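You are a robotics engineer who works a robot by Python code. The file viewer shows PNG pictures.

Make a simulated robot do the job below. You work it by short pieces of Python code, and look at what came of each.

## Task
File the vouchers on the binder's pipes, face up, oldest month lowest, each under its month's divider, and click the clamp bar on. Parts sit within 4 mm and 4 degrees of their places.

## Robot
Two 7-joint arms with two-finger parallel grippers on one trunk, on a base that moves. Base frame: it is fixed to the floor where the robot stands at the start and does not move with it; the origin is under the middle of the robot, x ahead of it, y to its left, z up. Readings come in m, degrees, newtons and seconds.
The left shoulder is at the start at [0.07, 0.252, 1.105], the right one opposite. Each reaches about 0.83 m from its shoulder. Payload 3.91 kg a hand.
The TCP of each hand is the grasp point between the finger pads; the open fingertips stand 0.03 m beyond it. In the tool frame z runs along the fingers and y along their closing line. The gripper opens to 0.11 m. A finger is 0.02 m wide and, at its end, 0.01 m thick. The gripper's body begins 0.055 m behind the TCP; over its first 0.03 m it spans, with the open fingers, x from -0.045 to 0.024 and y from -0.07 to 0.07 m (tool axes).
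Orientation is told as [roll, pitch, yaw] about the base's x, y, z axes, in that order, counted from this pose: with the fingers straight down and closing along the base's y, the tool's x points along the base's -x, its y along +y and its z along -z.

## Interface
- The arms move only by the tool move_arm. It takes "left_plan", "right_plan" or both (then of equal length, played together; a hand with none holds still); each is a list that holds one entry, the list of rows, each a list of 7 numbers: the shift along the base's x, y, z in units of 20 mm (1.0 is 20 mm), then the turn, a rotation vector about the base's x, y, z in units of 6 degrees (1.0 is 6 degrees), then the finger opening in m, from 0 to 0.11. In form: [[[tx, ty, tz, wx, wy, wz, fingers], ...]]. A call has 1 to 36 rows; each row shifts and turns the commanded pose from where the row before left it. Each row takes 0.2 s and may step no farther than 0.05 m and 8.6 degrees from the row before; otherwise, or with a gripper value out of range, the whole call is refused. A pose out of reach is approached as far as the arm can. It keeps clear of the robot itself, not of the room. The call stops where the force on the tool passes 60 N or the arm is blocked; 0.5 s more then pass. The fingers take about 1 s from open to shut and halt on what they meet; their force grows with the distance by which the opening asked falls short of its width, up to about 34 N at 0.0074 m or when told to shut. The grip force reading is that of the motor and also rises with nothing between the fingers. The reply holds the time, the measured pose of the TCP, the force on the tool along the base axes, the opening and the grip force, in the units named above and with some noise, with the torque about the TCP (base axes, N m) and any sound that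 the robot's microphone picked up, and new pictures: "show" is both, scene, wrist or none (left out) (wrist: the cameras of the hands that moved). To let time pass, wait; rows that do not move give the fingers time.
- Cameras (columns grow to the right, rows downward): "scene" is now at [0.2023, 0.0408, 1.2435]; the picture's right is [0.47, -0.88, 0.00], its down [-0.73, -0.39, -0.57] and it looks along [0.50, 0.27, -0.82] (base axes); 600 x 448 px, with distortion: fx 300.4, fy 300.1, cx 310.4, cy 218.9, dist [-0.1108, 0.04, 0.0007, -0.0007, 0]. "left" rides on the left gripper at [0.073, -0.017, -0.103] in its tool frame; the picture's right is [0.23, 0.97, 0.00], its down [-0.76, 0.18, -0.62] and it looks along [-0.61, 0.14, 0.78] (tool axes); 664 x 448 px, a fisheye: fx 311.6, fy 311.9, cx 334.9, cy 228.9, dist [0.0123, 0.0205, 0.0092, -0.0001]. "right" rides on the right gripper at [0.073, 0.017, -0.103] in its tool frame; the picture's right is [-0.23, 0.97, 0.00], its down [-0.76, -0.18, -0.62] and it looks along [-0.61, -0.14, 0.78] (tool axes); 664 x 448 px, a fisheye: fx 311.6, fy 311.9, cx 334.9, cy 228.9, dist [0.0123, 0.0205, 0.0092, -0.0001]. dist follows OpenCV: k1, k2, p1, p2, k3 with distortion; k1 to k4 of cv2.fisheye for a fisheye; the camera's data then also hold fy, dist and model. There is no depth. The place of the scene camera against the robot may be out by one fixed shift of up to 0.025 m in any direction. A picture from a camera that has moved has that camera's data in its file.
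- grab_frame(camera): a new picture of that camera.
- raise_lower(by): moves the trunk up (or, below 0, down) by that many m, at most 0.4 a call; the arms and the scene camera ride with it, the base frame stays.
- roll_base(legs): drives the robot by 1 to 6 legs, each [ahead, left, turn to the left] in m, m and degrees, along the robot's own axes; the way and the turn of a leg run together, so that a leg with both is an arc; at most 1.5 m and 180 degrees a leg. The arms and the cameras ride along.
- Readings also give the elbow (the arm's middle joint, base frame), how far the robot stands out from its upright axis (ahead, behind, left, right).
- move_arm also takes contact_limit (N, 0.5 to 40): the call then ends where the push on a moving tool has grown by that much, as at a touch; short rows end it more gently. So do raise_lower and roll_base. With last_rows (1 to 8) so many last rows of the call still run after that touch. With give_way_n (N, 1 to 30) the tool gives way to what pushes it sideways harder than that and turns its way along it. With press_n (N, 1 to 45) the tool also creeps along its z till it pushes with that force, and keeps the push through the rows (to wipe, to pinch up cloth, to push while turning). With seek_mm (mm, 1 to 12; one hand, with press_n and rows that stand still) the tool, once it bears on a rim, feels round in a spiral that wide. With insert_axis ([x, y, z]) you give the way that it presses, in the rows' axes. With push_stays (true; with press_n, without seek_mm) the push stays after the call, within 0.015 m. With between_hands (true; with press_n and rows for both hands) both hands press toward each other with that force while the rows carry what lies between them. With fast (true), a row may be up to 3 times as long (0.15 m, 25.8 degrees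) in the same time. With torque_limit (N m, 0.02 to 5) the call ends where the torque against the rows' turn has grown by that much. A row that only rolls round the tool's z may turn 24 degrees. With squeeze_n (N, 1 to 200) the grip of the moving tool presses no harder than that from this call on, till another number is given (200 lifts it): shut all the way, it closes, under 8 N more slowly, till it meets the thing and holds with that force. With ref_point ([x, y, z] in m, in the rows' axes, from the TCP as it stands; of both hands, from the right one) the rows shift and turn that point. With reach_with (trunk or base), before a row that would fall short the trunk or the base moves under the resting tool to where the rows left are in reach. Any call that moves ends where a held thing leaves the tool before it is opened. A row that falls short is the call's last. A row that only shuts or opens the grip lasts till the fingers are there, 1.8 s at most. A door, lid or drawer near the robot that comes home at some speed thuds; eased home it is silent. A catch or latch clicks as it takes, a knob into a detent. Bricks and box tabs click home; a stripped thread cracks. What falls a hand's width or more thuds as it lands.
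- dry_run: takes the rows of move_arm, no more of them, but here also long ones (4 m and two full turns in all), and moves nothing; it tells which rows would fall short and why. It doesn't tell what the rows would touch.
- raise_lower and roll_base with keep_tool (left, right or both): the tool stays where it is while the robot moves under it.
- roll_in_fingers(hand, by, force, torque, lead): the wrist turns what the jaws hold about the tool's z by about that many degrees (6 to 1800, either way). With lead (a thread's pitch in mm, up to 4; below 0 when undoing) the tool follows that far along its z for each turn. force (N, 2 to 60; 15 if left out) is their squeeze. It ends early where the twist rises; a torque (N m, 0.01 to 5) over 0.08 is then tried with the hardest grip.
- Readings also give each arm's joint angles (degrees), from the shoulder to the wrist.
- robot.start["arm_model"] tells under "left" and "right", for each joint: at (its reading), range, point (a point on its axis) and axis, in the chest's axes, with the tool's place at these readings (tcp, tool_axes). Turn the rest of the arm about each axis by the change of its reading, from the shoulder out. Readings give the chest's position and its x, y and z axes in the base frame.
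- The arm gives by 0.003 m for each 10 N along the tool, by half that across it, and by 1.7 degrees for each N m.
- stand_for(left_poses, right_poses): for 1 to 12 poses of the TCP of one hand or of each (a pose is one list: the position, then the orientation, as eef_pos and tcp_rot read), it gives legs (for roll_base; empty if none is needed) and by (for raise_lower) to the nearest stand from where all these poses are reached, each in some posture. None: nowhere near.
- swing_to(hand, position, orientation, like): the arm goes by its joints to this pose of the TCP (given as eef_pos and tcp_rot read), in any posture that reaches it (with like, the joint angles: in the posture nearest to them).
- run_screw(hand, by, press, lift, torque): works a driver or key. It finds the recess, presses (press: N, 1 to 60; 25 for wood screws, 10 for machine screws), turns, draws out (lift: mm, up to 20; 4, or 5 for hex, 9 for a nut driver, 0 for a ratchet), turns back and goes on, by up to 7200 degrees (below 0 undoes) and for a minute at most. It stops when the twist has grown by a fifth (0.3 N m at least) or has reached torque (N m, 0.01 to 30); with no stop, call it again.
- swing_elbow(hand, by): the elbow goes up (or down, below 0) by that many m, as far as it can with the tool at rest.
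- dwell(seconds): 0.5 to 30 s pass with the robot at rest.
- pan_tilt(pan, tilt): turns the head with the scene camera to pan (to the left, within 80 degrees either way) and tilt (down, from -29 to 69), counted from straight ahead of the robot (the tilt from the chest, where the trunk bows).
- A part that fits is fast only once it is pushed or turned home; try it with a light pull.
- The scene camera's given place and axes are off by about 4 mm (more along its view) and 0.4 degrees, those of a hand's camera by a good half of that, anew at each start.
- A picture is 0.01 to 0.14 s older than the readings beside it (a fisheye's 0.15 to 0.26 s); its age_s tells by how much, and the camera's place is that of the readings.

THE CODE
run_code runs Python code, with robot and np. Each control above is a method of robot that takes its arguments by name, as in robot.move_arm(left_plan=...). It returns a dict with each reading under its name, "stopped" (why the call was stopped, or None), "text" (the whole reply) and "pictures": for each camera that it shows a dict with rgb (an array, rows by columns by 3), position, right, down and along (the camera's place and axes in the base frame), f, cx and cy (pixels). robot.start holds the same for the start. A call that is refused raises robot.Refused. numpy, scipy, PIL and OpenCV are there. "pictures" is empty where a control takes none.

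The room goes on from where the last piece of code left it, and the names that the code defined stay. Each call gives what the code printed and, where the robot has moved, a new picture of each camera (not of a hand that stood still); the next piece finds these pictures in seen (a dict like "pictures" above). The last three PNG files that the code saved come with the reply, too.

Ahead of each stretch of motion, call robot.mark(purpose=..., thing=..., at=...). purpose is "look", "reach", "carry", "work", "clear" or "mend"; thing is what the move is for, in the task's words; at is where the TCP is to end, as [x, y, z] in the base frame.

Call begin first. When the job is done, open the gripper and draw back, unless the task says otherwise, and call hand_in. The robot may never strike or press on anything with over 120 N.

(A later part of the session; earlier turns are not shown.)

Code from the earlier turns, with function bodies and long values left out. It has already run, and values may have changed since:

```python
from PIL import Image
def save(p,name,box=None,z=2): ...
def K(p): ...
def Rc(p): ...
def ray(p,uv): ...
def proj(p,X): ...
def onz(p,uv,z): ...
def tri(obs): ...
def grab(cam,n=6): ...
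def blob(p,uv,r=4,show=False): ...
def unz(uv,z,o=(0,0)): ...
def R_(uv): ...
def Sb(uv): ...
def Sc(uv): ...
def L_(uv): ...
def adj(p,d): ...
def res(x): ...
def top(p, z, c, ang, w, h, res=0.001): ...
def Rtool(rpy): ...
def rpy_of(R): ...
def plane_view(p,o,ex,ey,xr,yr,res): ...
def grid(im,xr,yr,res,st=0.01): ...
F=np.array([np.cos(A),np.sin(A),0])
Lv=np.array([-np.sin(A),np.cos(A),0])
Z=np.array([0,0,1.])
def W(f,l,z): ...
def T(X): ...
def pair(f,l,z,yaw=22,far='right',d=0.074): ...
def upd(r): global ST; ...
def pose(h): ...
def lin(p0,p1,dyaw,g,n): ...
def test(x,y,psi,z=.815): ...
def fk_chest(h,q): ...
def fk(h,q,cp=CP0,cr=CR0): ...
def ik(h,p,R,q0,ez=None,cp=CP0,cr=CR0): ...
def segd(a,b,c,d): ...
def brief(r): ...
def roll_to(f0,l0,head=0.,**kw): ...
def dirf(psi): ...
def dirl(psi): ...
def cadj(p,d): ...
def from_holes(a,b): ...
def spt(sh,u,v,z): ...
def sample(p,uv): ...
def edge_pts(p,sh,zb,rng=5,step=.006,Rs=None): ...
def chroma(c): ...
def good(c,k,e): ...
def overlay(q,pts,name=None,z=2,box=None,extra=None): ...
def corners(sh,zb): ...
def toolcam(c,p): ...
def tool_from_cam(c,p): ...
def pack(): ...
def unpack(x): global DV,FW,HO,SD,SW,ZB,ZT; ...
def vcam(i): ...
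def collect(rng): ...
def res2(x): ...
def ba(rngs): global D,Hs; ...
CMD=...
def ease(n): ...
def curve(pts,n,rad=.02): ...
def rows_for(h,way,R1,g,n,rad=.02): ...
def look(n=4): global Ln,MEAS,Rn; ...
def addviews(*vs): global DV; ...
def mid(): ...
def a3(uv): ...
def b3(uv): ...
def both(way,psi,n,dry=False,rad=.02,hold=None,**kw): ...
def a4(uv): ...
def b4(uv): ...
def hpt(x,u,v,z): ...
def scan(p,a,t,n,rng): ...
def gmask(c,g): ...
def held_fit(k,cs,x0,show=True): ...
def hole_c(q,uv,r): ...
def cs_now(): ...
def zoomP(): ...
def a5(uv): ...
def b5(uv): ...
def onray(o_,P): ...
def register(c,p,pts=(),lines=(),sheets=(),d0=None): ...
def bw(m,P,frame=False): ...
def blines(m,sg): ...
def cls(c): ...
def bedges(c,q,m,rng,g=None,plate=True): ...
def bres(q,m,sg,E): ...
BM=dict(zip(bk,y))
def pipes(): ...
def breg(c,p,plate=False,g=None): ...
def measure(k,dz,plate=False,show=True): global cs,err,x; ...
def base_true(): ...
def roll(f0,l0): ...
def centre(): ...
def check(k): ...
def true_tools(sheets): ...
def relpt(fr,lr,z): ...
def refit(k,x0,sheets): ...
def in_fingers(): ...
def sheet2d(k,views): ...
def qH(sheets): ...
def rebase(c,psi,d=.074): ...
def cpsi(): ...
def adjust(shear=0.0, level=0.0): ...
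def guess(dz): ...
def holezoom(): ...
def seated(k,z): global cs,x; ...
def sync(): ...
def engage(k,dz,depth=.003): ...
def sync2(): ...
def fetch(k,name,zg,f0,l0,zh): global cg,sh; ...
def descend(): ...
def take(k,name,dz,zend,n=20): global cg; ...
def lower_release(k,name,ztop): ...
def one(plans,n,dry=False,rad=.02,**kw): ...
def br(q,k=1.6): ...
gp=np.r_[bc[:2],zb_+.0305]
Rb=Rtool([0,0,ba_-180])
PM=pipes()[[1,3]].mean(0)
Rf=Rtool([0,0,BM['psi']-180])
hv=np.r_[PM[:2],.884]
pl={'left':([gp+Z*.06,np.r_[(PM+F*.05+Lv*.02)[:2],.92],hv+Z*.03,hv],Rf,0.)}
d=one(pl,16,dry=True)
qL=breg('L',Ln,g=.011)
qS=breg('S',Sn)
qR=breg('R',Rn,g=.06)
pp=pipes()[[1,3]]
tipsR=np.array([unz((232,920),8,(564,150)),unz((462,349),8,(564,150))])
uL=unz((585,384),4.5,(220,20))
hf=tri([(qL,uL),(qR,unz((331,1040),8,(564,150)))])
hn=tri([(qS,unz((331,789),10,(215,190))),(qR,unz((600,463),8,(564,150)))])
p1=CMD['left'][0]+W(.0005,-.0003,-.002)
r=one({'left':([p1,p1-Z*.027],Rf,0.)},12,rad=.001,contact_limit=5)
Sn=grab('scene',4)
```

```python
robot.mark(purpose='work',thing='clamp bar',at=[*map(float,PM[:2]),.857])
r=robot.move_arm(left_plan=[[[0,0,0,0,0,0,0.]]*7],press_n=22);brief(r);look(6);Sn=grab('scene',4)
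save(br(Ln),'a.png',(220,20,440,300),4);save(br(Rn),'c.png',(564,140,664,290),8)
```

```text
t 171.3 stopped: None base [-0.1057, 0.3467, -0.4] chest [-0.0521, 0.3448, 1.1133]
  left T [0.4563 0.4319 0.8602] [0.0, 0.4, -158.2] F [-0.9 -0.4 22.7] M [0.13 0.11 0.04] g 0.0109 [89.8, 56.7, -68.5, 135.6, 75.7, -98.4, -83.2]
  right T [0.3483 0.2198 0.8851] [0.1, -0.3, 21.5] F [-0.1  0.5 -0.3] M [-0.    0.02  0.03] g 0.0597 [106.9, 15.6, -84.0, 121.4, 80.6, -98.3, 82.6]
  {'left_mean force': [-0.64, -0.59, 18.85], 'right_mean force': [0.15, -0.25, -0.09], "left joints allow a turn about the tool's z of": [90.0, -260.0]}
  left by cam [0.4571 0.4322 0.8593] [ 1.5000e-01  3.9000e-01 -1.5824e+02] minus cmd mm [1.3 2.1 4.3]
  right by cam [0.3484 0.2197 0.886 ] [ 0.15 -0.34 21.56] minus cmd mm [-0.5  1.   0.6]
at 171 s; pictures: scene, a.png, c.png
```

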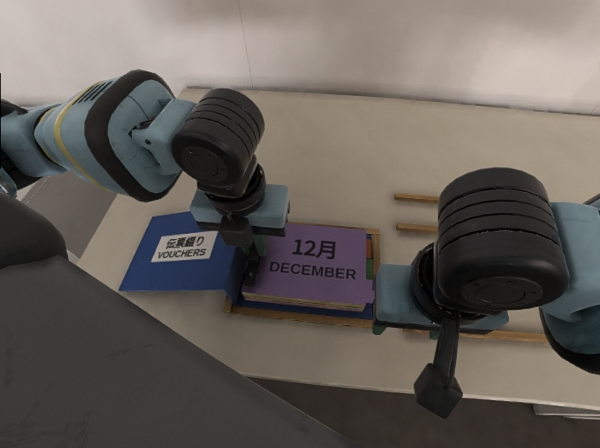

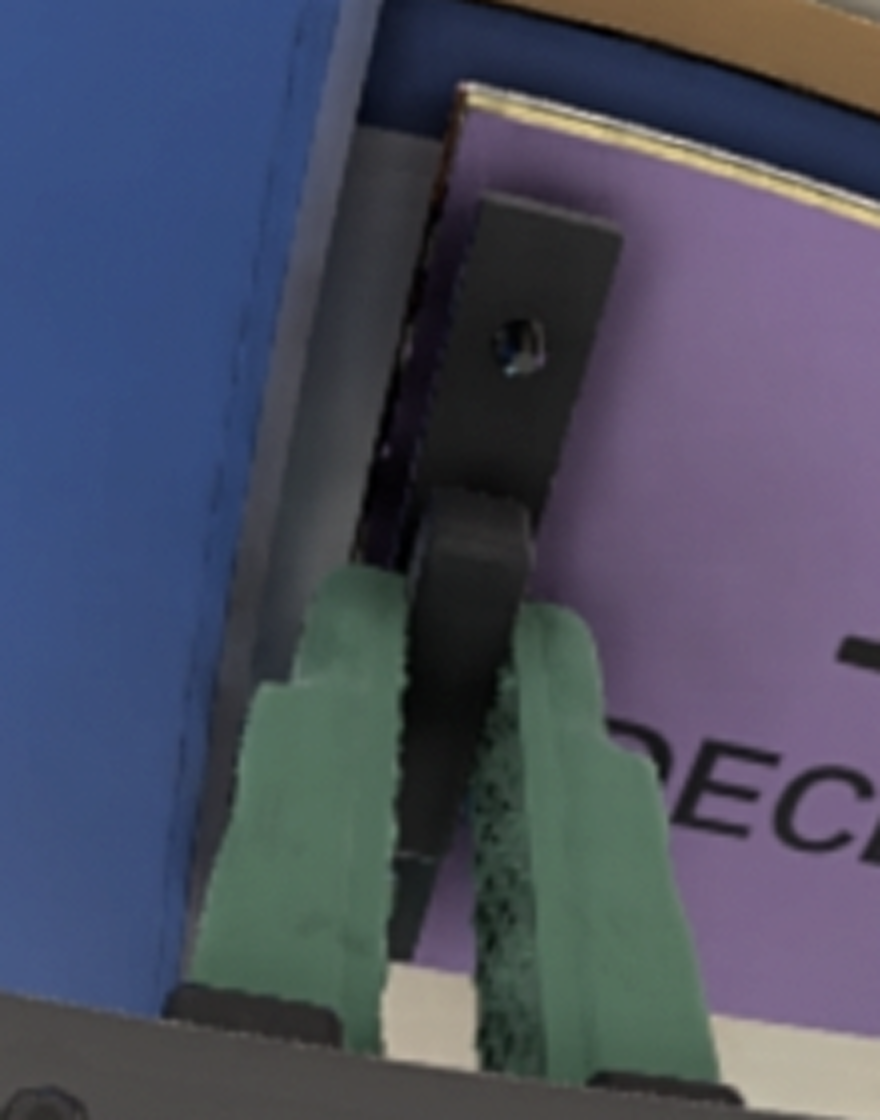

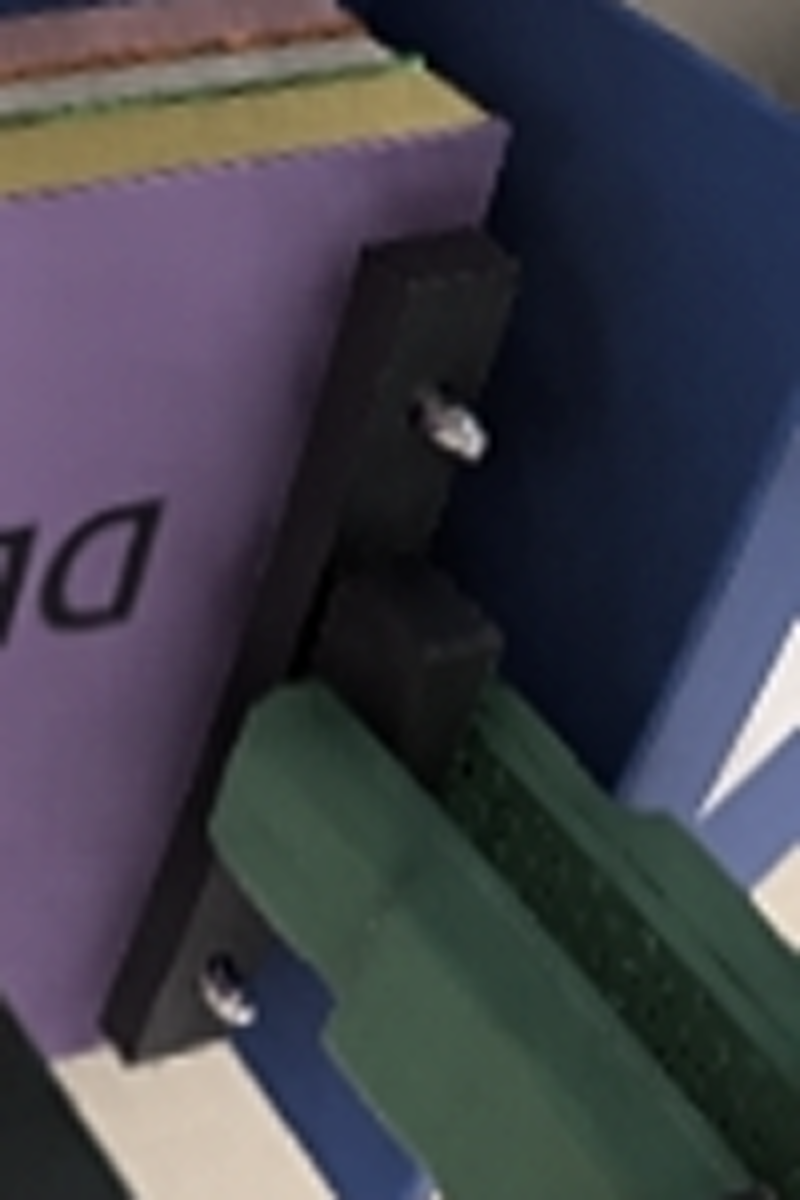

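```python
qL=breg('L',Ln,g=.011);qS=breg('S',Sn);qR=breg('R',Rn,g=.06)
def Rz8(uv): return unz(uv,8,(564,140))
def onplane(q,uv,v):
    d=ray(q,uv)[0];n=dirl(BM['psi']);o=bw(BM,[0,v,0])[0];return q['position']+d*((o-q['position'])@n)/(d@n)
for nm,uv,v in(('bar near bottom',(360,247),-.008),('bar near top',(408,278),-.008),('bar near top spine side',(520,262),.008),('bar far bottom',(99,1020),-.008),('bar far top',(128,1066),-.008),('sheet near corner',(512,122),.012),('near tip end',(484,452),0)):
    print(nm,T(onplane(qR,Rz8(uv),v)).round(4))
print('far top tri',T(tri([(qR,Rz8((128,1066))),(qL,unz((625,235),4,(220,20)))])[0]).round(4))
a3_=((-.075,.075),(-.87,-.78),.0001)
im=plane_view(br(qR,2.2),bw(BM,[0,-.008,0])[0],dirf(BM['psi']),-Z,*a3_);Image.fromarray(grid(im,*a3_,st=.01)).save('a.png');save(br(Sn,2),'b.png',(215,230,305,320),11)
```

```text
reg L 233 med 0.32 shift mm [ 0.1 -1.6  0.8] [-0.33 -0.19 -0.01]
  reg S 161 med 0.28 shift mm [ 0.1 -0.3 -1. ] [ 0.09  0.02 -0.05]
  reg R 92 med 0.25 shift mm [-0.9 -0.8 -1.9] [-0.16 -0.1   0.09]
bar near bottom [0.401  0.4227 0.8207]
bar near top [0.4002 0.4227 0.8278]
bar near top spine side [0.4009 0.4387 0.8277]
bar far bottom [0.5086 0.4221 0.8214]
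bar far top [0.509  0.4221 0.8288]
sheet near corner [0.3911 0.4428 0.8185]
near tip end [0.4153 0.4306 0.8372]
far top tri [0.5097 0.4223 0.8285]
at 171 s; pictures: a.png, b.png
```

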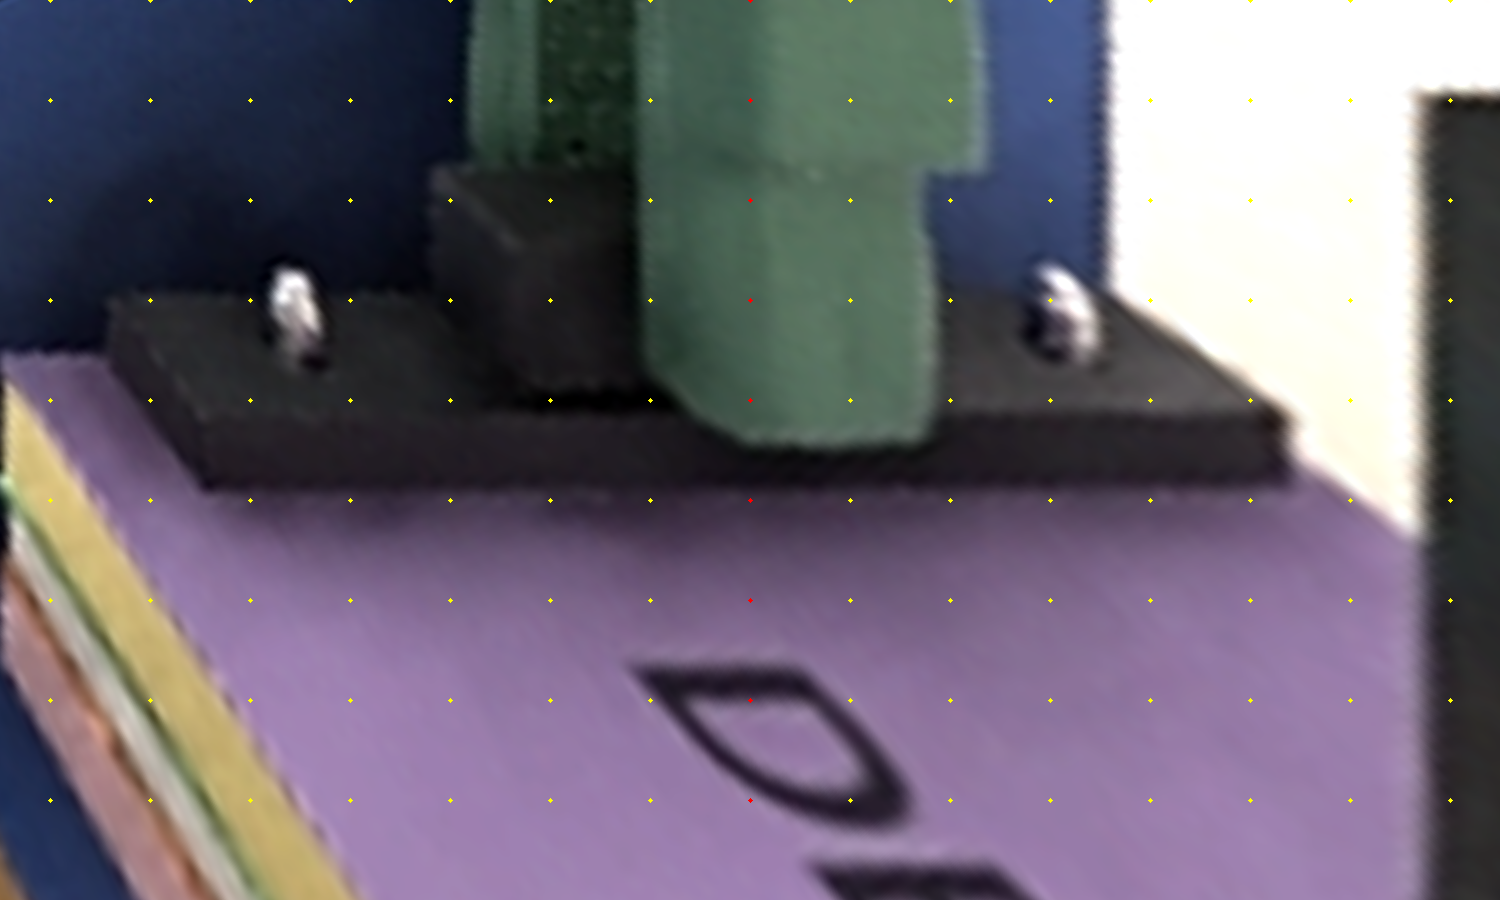

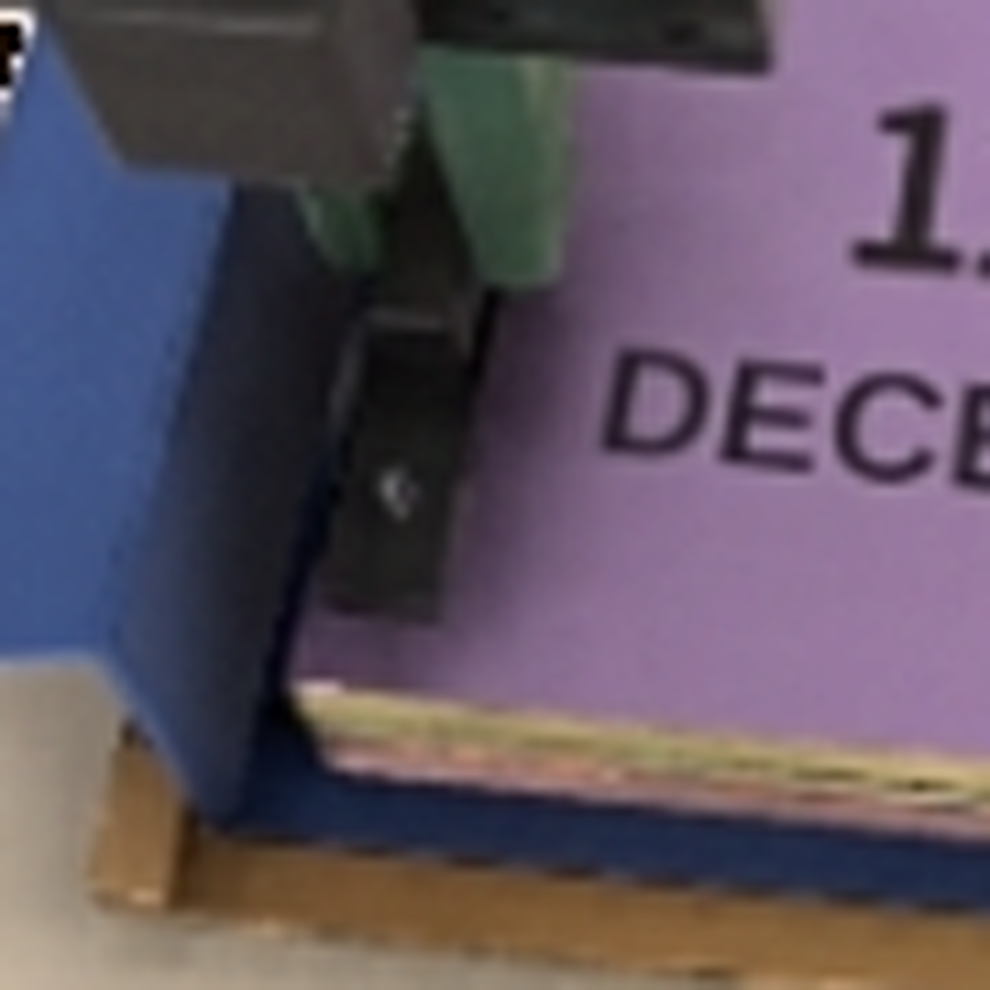

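```python
r=robot.dwell(seconds=0.5);brief(r)
```

```text
t 171.8 stopped: None base [-0.1057, 0.3467, -0.4] chest [-0.0521, 0.3448, 1.1133]
  left T [0.4563 0.4319 0.8602] [0.0, 0.4, -158.2] F [-1.3  0.1 22.2] M [0.1  0.08 0.02] g 0.0109 [89.8, 56.7, -68.5, 135.6, 75.7, -98.4, -83.2]
  right T [0.3483 0.2198 0.8851] [0.1, -0.3, 21.5] F [0.7 0.7 0.3] M [-0.01  0.05 -0.03] g 0.0597 [106.9, 15.6, -84.0, 121.4, 80.6, -98.3, 82.6]
  {'left_mean force': [-1.0, -0.25, 22.22], 'right_mean force': [-0.28, 0.49, -0.05]}
at 172 s; pictures: scene
```

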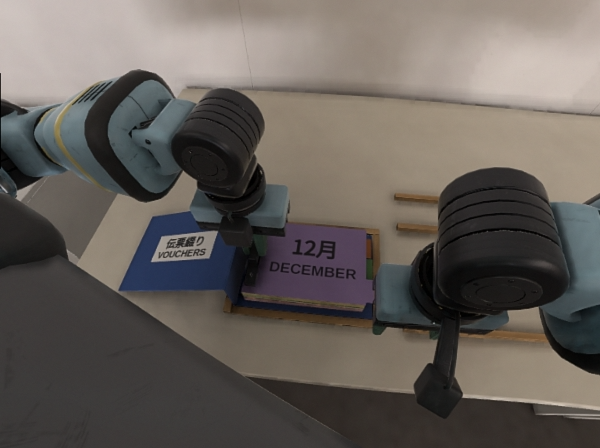

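```python
r=robot.move_arm(left_plan=[[[0,0,.1,0,0,0,0.]]*3]);brief(r);up=.006
for i in range(3):
    fz=r['left_contact_force'][2]
    if fz<-3: break
    k=max((22.2-fz)/up,1500);st=min((fz+4.5)/k,.003);up+=st
    r=robot.move_arm(left_plan=[[[0,0,float(st/.04),0,0,0,0.]]*2]);brief(r)
print(up);look(4);save(br(Rn),'c.png',(564,140,664,290),8)
```

```text
t 172.6 stopped: None base [-0.1056, 0.3467, -0.4] chest [-0.0512, 0.3455, 1.1143]
  left T [0.4566 0.4318 0.8602] [0.2, 0.4, -158.2] F [-1.2  0.5  6.7] M [ 0.06 -0.04 -0.03] g 0.0109 [89.8, 56.6, -68.4, 135.6, 75.8, -98.6, -83.1]
  right T [0.3494 0.219  0.8853] [0.1, -0.3, 21.5] F [-0.   0.2  0.3] M [ 0.01 -0.    0.03] g 0.0597 [106.9, 15.6, -84.0, 121.4, 80.7, -98.3, 82.6]
  {"left joints allow a turn about the tool's z of": [90.0, -260.0]}
t 173.2 stopped: None base [-0.1057, 0.3467, -0.4] chest [-0.051, 0.3458, 1.1142]
  left T [0.4566 0.4318 0.8602] [0.2, 0.4, -158.2] F [-0.7 -1.2 -1.5] M [-0.04 -0.05  0.  ] g 0.0109 [89.8, 56.6, -68.4, 135.7, 75.8, -98.6, -83.0]
  right T [0.3496 0.2191 0.8852] [0.1, -0.3, 21.5] F [-1.1  0.  -0.4] M [ 0.01 -0.    0.01] g 0.0597 [106.9, 15.6, -84.0, 121.4, 80.7, -98.3, 82.6]
  {"left joints allow a turn about the tool's z of": [90.0, -260.0]}
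t 174.1 stopped: None base [-0.1057, 0.3467, -0.4] chest [-0.0508, 0.3458, 1.1143]
  left T [0.4551 0.432  0.8597] [0.0, 0.1, -158.2] F [-0.  -1.1  0.8] M [ 0.   -0.02 -0.01] g 0.0109 [89.9, 56.7, -68.3, 135.8, 76.2, -98.7, -82.9]
  right T [0.3497 0.219  0.8852] [0.1, -0.3, 21.5] F [ 0.5 -0.   0.7] M [-0.01 -0.01  0.01] g 0.0597 [106.9, 15.6, -84.0, 121.4, 80.7, -98.3, 82.6]
  {"left joints allow a turn about the tool's z of": [90.0, -260.0], 'heard': 'pop'}
t 174.7 stopped: None base [-0.1057, 0.3467, -0.4] chest [-0.051, 0.3458, 1.1143]
  left T [0.4556 0.4328 0.8622] [0.1, 0.1, -158.2] F [ 0.   0.  -0.1] M [-0.03 -0.03  0.01] g 0.0109 [90.1, 56.7, -68.1, 135.9, 76.5, -98.9, -82.8]
  right T [0.3496 0.2191 0.8852] [0.1, -0.3, 21.5] F [0.7 0.2 0.2] M [ 0.01  0.03 -0.03] g 0.0597 [106.9, 15.6, -84.0, 121.4, 80.6, -98.3, 82.6]
  {"left joints allow a turn about the tool's z of": [90.0, -260.0]}
0.01265036081864427
  left by cam [0.4554 0.4324 0.8646] [ 2.0000e-02  9.0000e-02 -1.5823e+02] minus cmd mm [-0.5  2.3  9.6]
  right by cam [0.3482 0.2178 0.886 ] [ 0.09 -0.28 21.57] minus cmd mm [-0.7 -0.9  0.6]
at 175 s; pictures: scene, left, c.png
```

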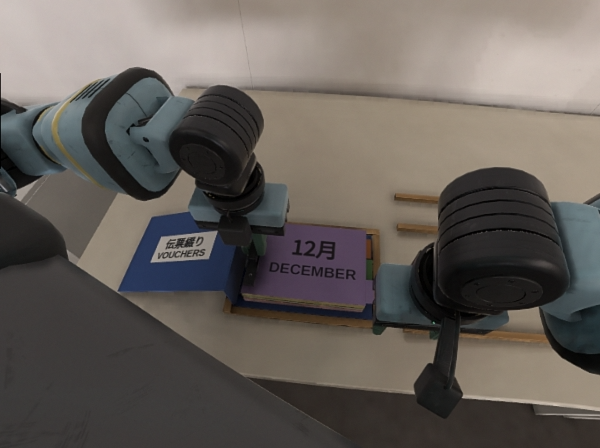

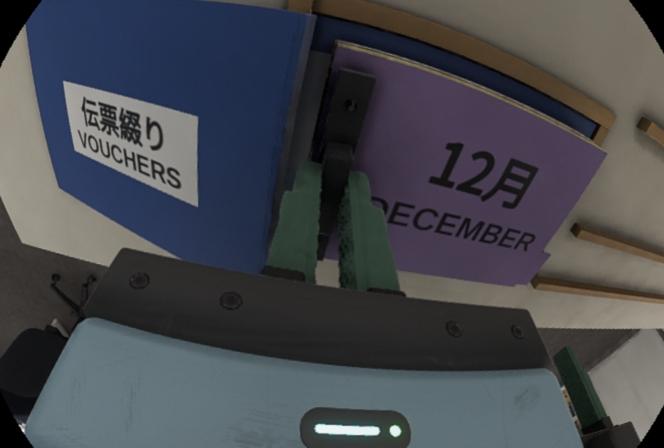

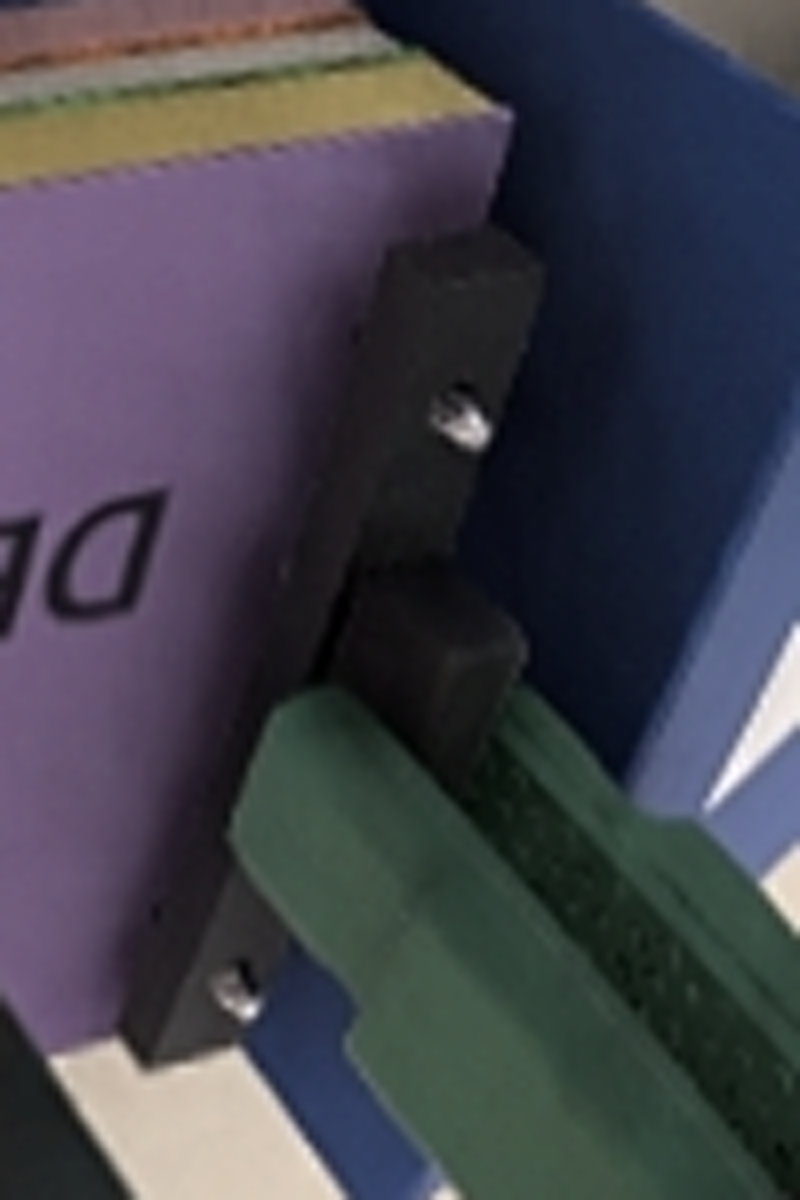

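```python
robot.mark(purpose='mend',thing='clamp bar',at=[*map(float,PM[:2]),.882])
CMD['left']=(np.r_[CMD['left'][0][:2],.8633],Rf)
r=one({'left':([np.r_[CMD['left'][0][:2],.882]],Rf,0.)},4);look(6);Sn=grab('scene',6)
save(br(Ln),'a.png',(220,20,440,300),4.5);save(br(Sn),'b.png',(215,190,305,310),10);save(br(Rn),'c.png',(564,150,664,300),8)
qL=breg('L',Ln,g=.011);zt=MEAS['left'][0][2]-.0307
print((T(onz(qL,[uL,unz((463,1082),4.5,(220,20))],zt)-pp[0])*1000).round(1))
```

```text
t 175.8 stopped: None base [-0.1057, 0.3467, -0.4] chest [-0.051, 0.3457, 1.1143]
  left T [0.4554 0.434  0.8817] [0.1, 0.2, -158.2] F [ 0.5 -0.  -0.3] M [-0.01 -0.01  0.  ] g 0.0109 [92.2, 56.5, -66.3, 136.4, 79.9, -100.8, -82.1]
  right T [0.3496 0.2191 0.8851] [0.1, -0.3, 21.5] F [ 0.1 -0.  -0.1] M [-0.01 -0.02  0.02] g 0.0597 [106.9, 15.6, -84.0, 121.4, 80.6, -98.3, 82.6]
  {"left joints allow a turn about the tool's z of": [90.0, -250.0]}
  left by cam [0.4546 0.4341 0.8835] [ 9.0000e-02  1.1000e-01 -1.5827e+02] minus cmd mm [-1.3  4.   1.5]
  right by cam [0.3482 0.2178 0.886 ] [ 0.09 -0.28 21.57] minus cmd mm [-0.7 -0.9  0.6]
  reg L 254 med 0.38 shift mm [ 2.6 -3.2 -2. ] [-0.2  -0.17 -0.01]
[[  0.8   0.7  17.2]
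 [-91.8  -6.3  17.2]]
at 176 s; pictures: scene, left, a.png, b.png, c.png
```

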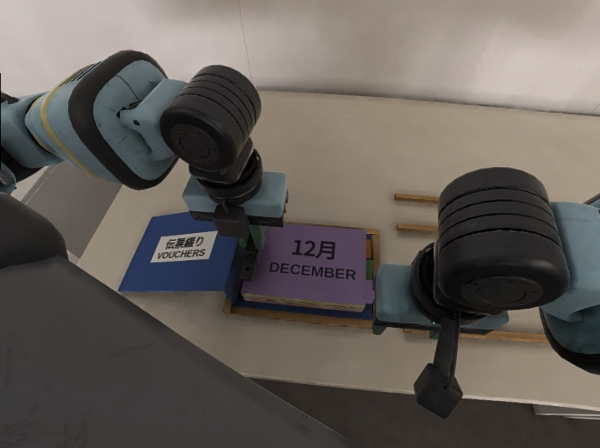

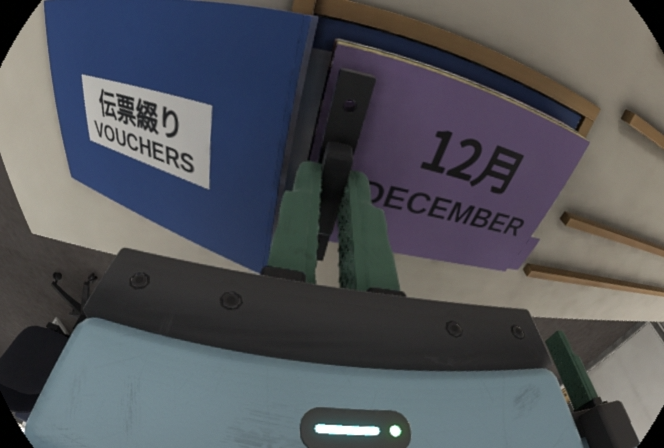

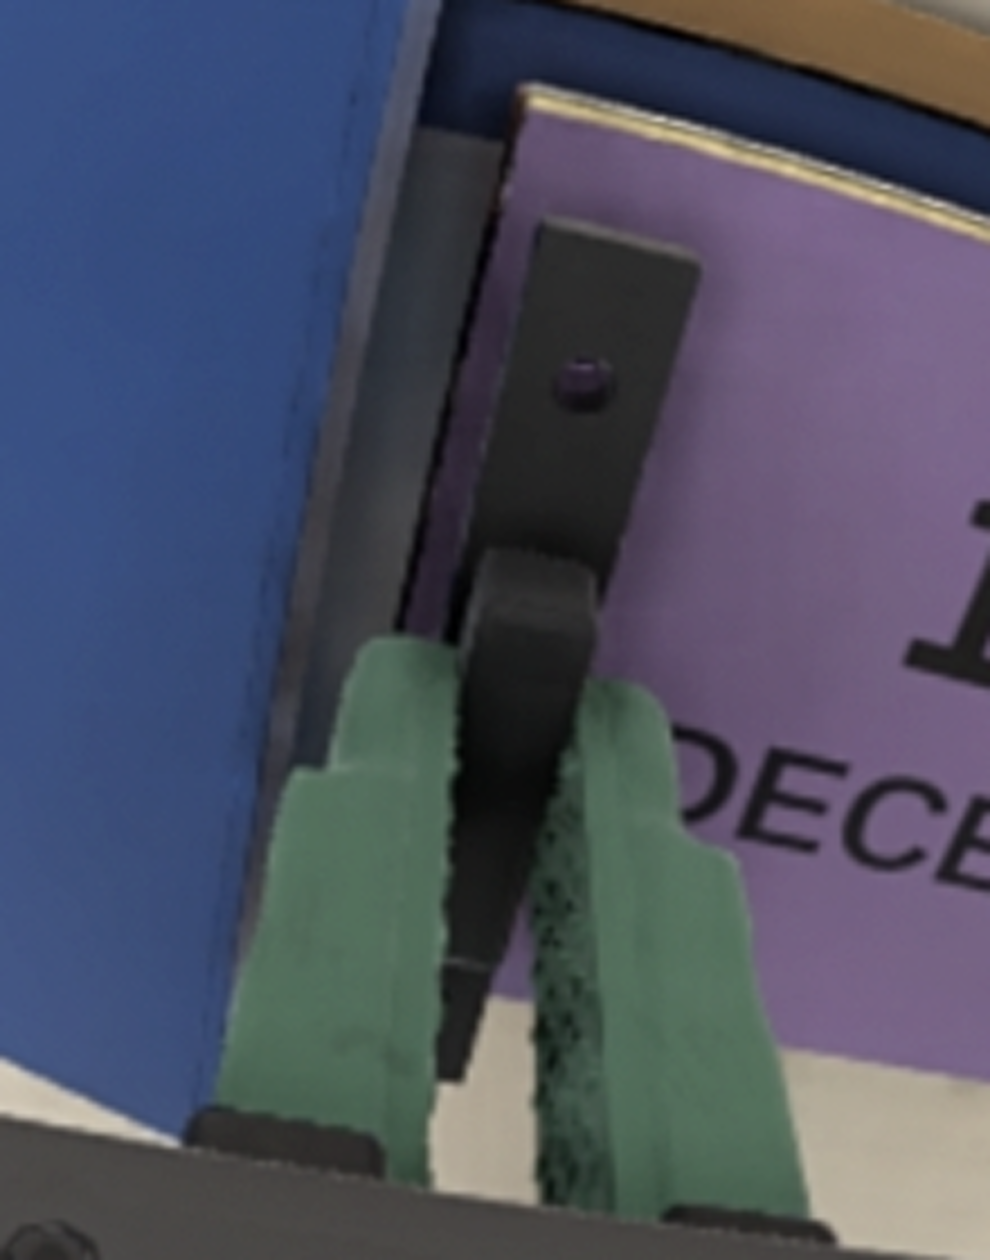

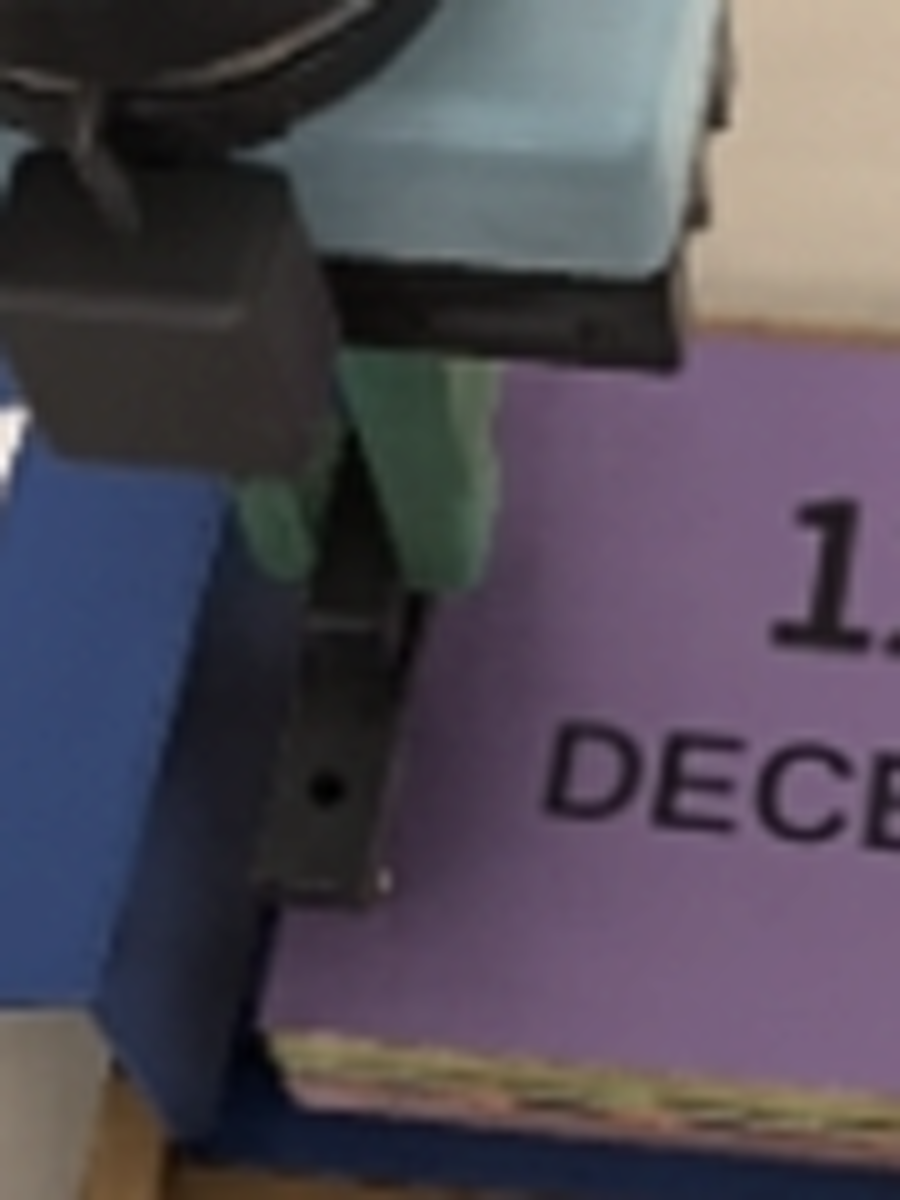

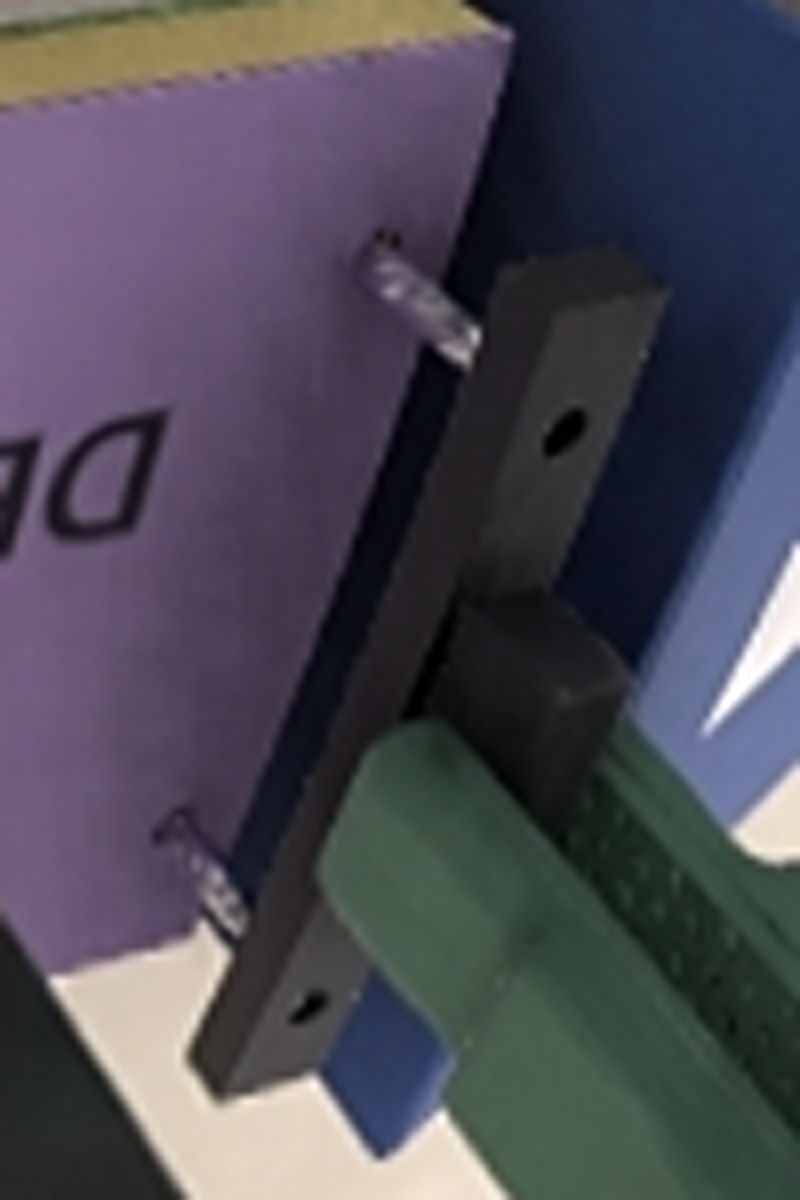

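```python
robot.mark(purpose='work',thing='clamp bar',at=[*map(float,PM[:2]),.858])
p1=CMD['left'][0]+W(-.0002,-.0005,-.002)
r=one({'left':([p1,p1-Z*.025],Rf,0.)},7,rad=.001,contact_limit=8)
assert r['left_eef_pos'][2]<.863
r=robot.move_arm(left_plan=[[[0,0,0,0,0,0,0.]]*8],press_n=38);brief(r);look(6)
qR=breg('R',Rn,g=.06);im=plane_view(br(qR,2.2),bw(BM,[0,-.008,0])[0],dirf(BM['psi']),-Z,*a3_);Image.fromarray(grid(im,*a3_,st=.01)).save('a.png')
```

```text
t 177.8 stopped: stopped in row 7 (left hand): the force on the tool changed by as much as was asked; the commanded pose now lies on the row's line, as far along as the tool got base [-0.1057, 0.3467, -0.4] chest [-0.0509, 0.3458, 1.1143]
  left T [0.4559 0.4334 0.8592] [0.1, 0.3, -158.2] F [-0.4  0.7 -2.1] M [-0.02 -0.1  -0.02] g 0.0109 [89.4, 56.6, -68.0, 135.8, 75.8, -98.8, -83.0]
  right T [0.3496 0.2191 0.8851] [0.1, -0.3, 21.5] F [-0.5 -0.2  0.1] M [-0.01  0.    0.02] g 0.0597 [106.9, 15.6, -84.0, 121.4, 80.7, -98.3, 82.6]
  {"left joints allow a turn about the tool's z of": [90.0, -260.0], 'heard': 'snap', 'stopped in row 7 (left hand)': "the force on the tool changed by as much as was asked; the commanded pose now lies on the row's line, as far along as the tool got"}
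t 179.5 stopped: None base [-0.1057, 0.3467, -0.4] chest [-0.0524, 0.3449, 1.1151]
  left T [0.4561 0.4334 0.8592] [0.2, 0.4, -158.4] F [-4.3  4.9 37.5] M [0.18 0.18 0.01] g 0.0109 [89.2, 56.6, -67.9, 135.4, 75.6, -98.7, -83.5]
  right T [0.3453 0.2194 0.885 ] [0.1, -0.4, 21.4] F [ 0.3 -0.  -0.1] M [ 0.01 -0.    0.01] g 0.0597 [106.9, 15.6, -84.0, 121.4, 80.6, -98.3, 82.6]
  {'left_mean force': [-5.02, 1.77, 30.3], 'right_mean force': [-0.15, -0.1, 0.14], "left joints allow a turn about the tool's z of": [90.0, -260.0]}
  left by cam [0.4556 0.4338 0.8609] [ 1.0000e-01  3.5000e-01 -1.5824e+02] minus cmd mm [-0.1  4.2  5.9]
  right by cam [0.3476 0.2194 0.8863] [ 0.12 -0.36 21.55] minus cmd mm [-1.3  0.7  0.9]
  reg R 91 med 0.18 shift mm [-0.7 -0.2 -2.3] [-0.15 -0.09  0.07]
at 180 s; pictures: scene, left, a.png
```

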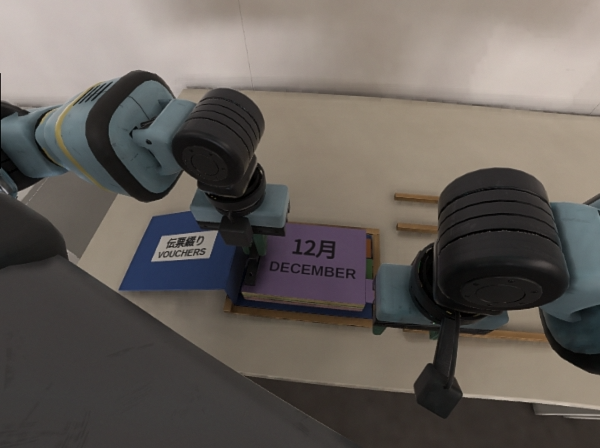

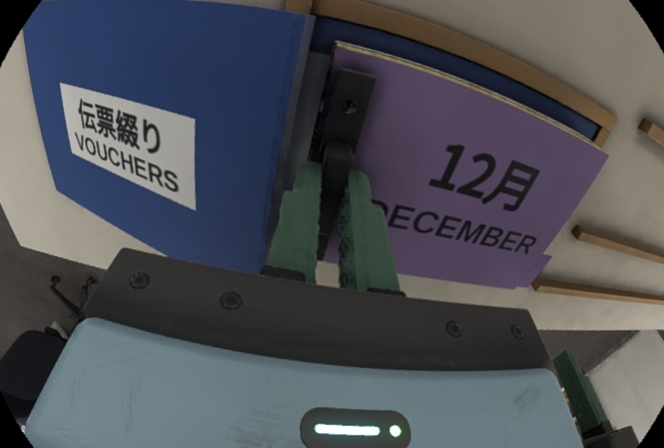

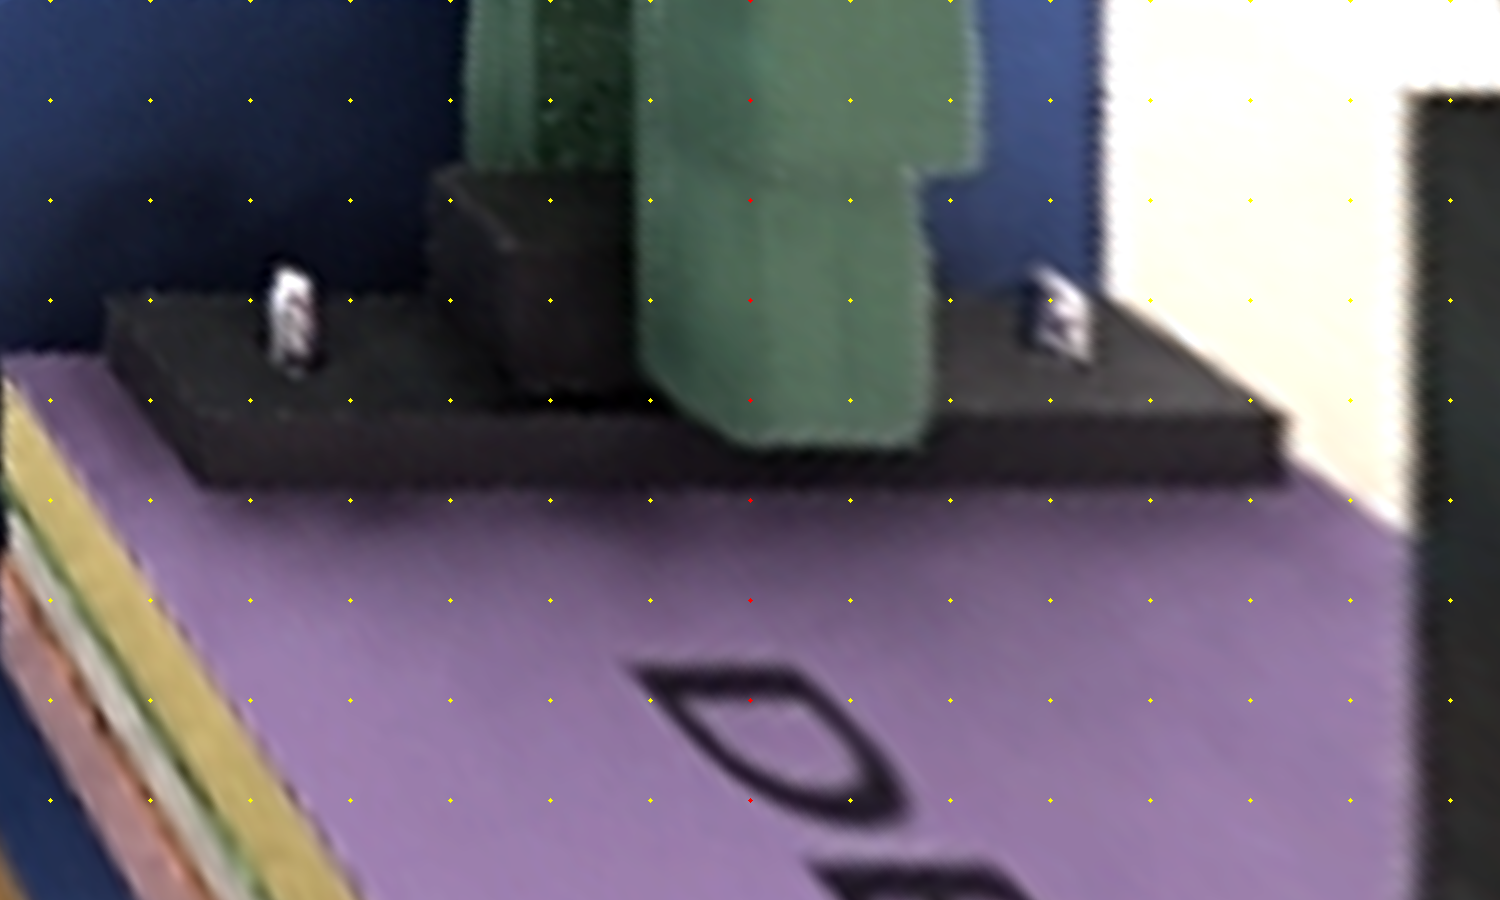

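```python
r=robot.move_arm(left_plan=[[[0,0,.175,0,0,0,0.]]*4]);brief(r);up=.014
for i in range(2):
    fz=r['left_contact_force'][2]
    if fz<-4.3 or 'heard' in r: break
    st=min((fz+5.3)/2650,.003);up+=st
    r=robot.move_arm(left_plan=[[[0,0,float(st/.02),0,0,0,0.]]+[[0,0,0,0,0,0,0.]]*2]);brief(r)
print(up);look(4)
qR=breg('R',Rn,g=.06);im=plane_view(br(qR,2.2),bw(BM,[0,-.008,0])[0],dirf(BM['psi']),-Z,*a3_);Image.fromarray(grid(im,*a3_,st=.01)).save('a.png')
```

```text
t 180.6 stopped: None base [-0.1057, 0.3467, -0.4] chest [-0.0513, 0.3449, 1.1143]
  left T [0.4565 0.4334 0.8592] [0.0, 0.3, -158.3] F [-3.4 -0.5 -1.5] M [-0.07 -0.01 -0.08] g 0.0109 [89.2, 56.6, -67.7, 135.7, 75.7, -98.8, -83.3]
  right T [0.3479 0.2186 0.8865] [0.0, -0.4, 21.5] F [-0.5  0.   0. ] M [0.   0.01 0.01] g 0.0597 [107.0, 15.6, -84.0, 121.4, 80.7, -98.3, 82.6]
  {"left joints allow a turn about the tool's z of": [90.0, -260.0]}
t 181.3 stopped: None base [-0.1056, 0.3467, -0.4] chest [-0.0511, 0.345, 1.1145]
  left T [0.4559 0.4327 0.8603] [0.0, 0.3, -158.3] F [ 0.3 -0.3 -4.1] M [ 0.02 -0.09 -0.04] g 0.0109 [89.2, 56.6, -67.7, 135.7, 75.7, -98.9, -83.3]
  right T [0.3482 0.2187 0.8866] [0.0, -0.4, 21.5] F [0.4 0.9 0.2] M [-0.04  0.01  0.02] g 0.0597 [106.9, 15.6, -84.0, 121.4, 80.7, -98.3, 82.6]
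  {'left_mean force': [-0.88, -0.94, -3.82], 'right_mean force': [0.31, -0.06, 0.23], "left joints allow a turn about the tool's z of": [90.0, -260.0]}
t 182.0 stopped: None base [-0.1057, 0.3467, -0.4] chest [-0.0511, 0.345, 1.1145]
  left T [0.4559 0.4327 0.8603] [0.0, 0.3, -158.3] F [-0.1 -0.2 -4.3] M [-0.02 -0.1  -0.04] g 0.0109 [89.2, 56.6, -67.7, 135.7, 75.7, -98.9, -83.3]
  right T [0.3482 0.2187 0.8865] [0.0, -0.4, 21.5] F [-1.2 -0.8 -0.9] M [-0.02 -0.   -0.03] g 0.0597 [106.9, 15.6, -84.0, 121.4, 80.7, -98.3, 82.6]
  {'left_mean force': [-0.43, -0.23, -3.36], 'right_mean force': [-0.01, -0.53, -0.27], "left joints allow a turn about the tool's z of": [90.0, -260.0]}
0.015886792452830187
  left by cam [0.4562 0.4334 0.8612] [   0.16    0.27 -158.33] minus cmd mm [0.5 3.8 6.2]
  right by cam [0.3491 0.2188 0.8857] [ 0.23 -0.18 21.51] minus cmd mm [0.2 0.1 0.2]
  reg R 93 med 0.16 shift mm [-0.8  0.  -0.6] [-0.17 -0.07  0.03]
at 182 s; pictures: scene, a.png
```

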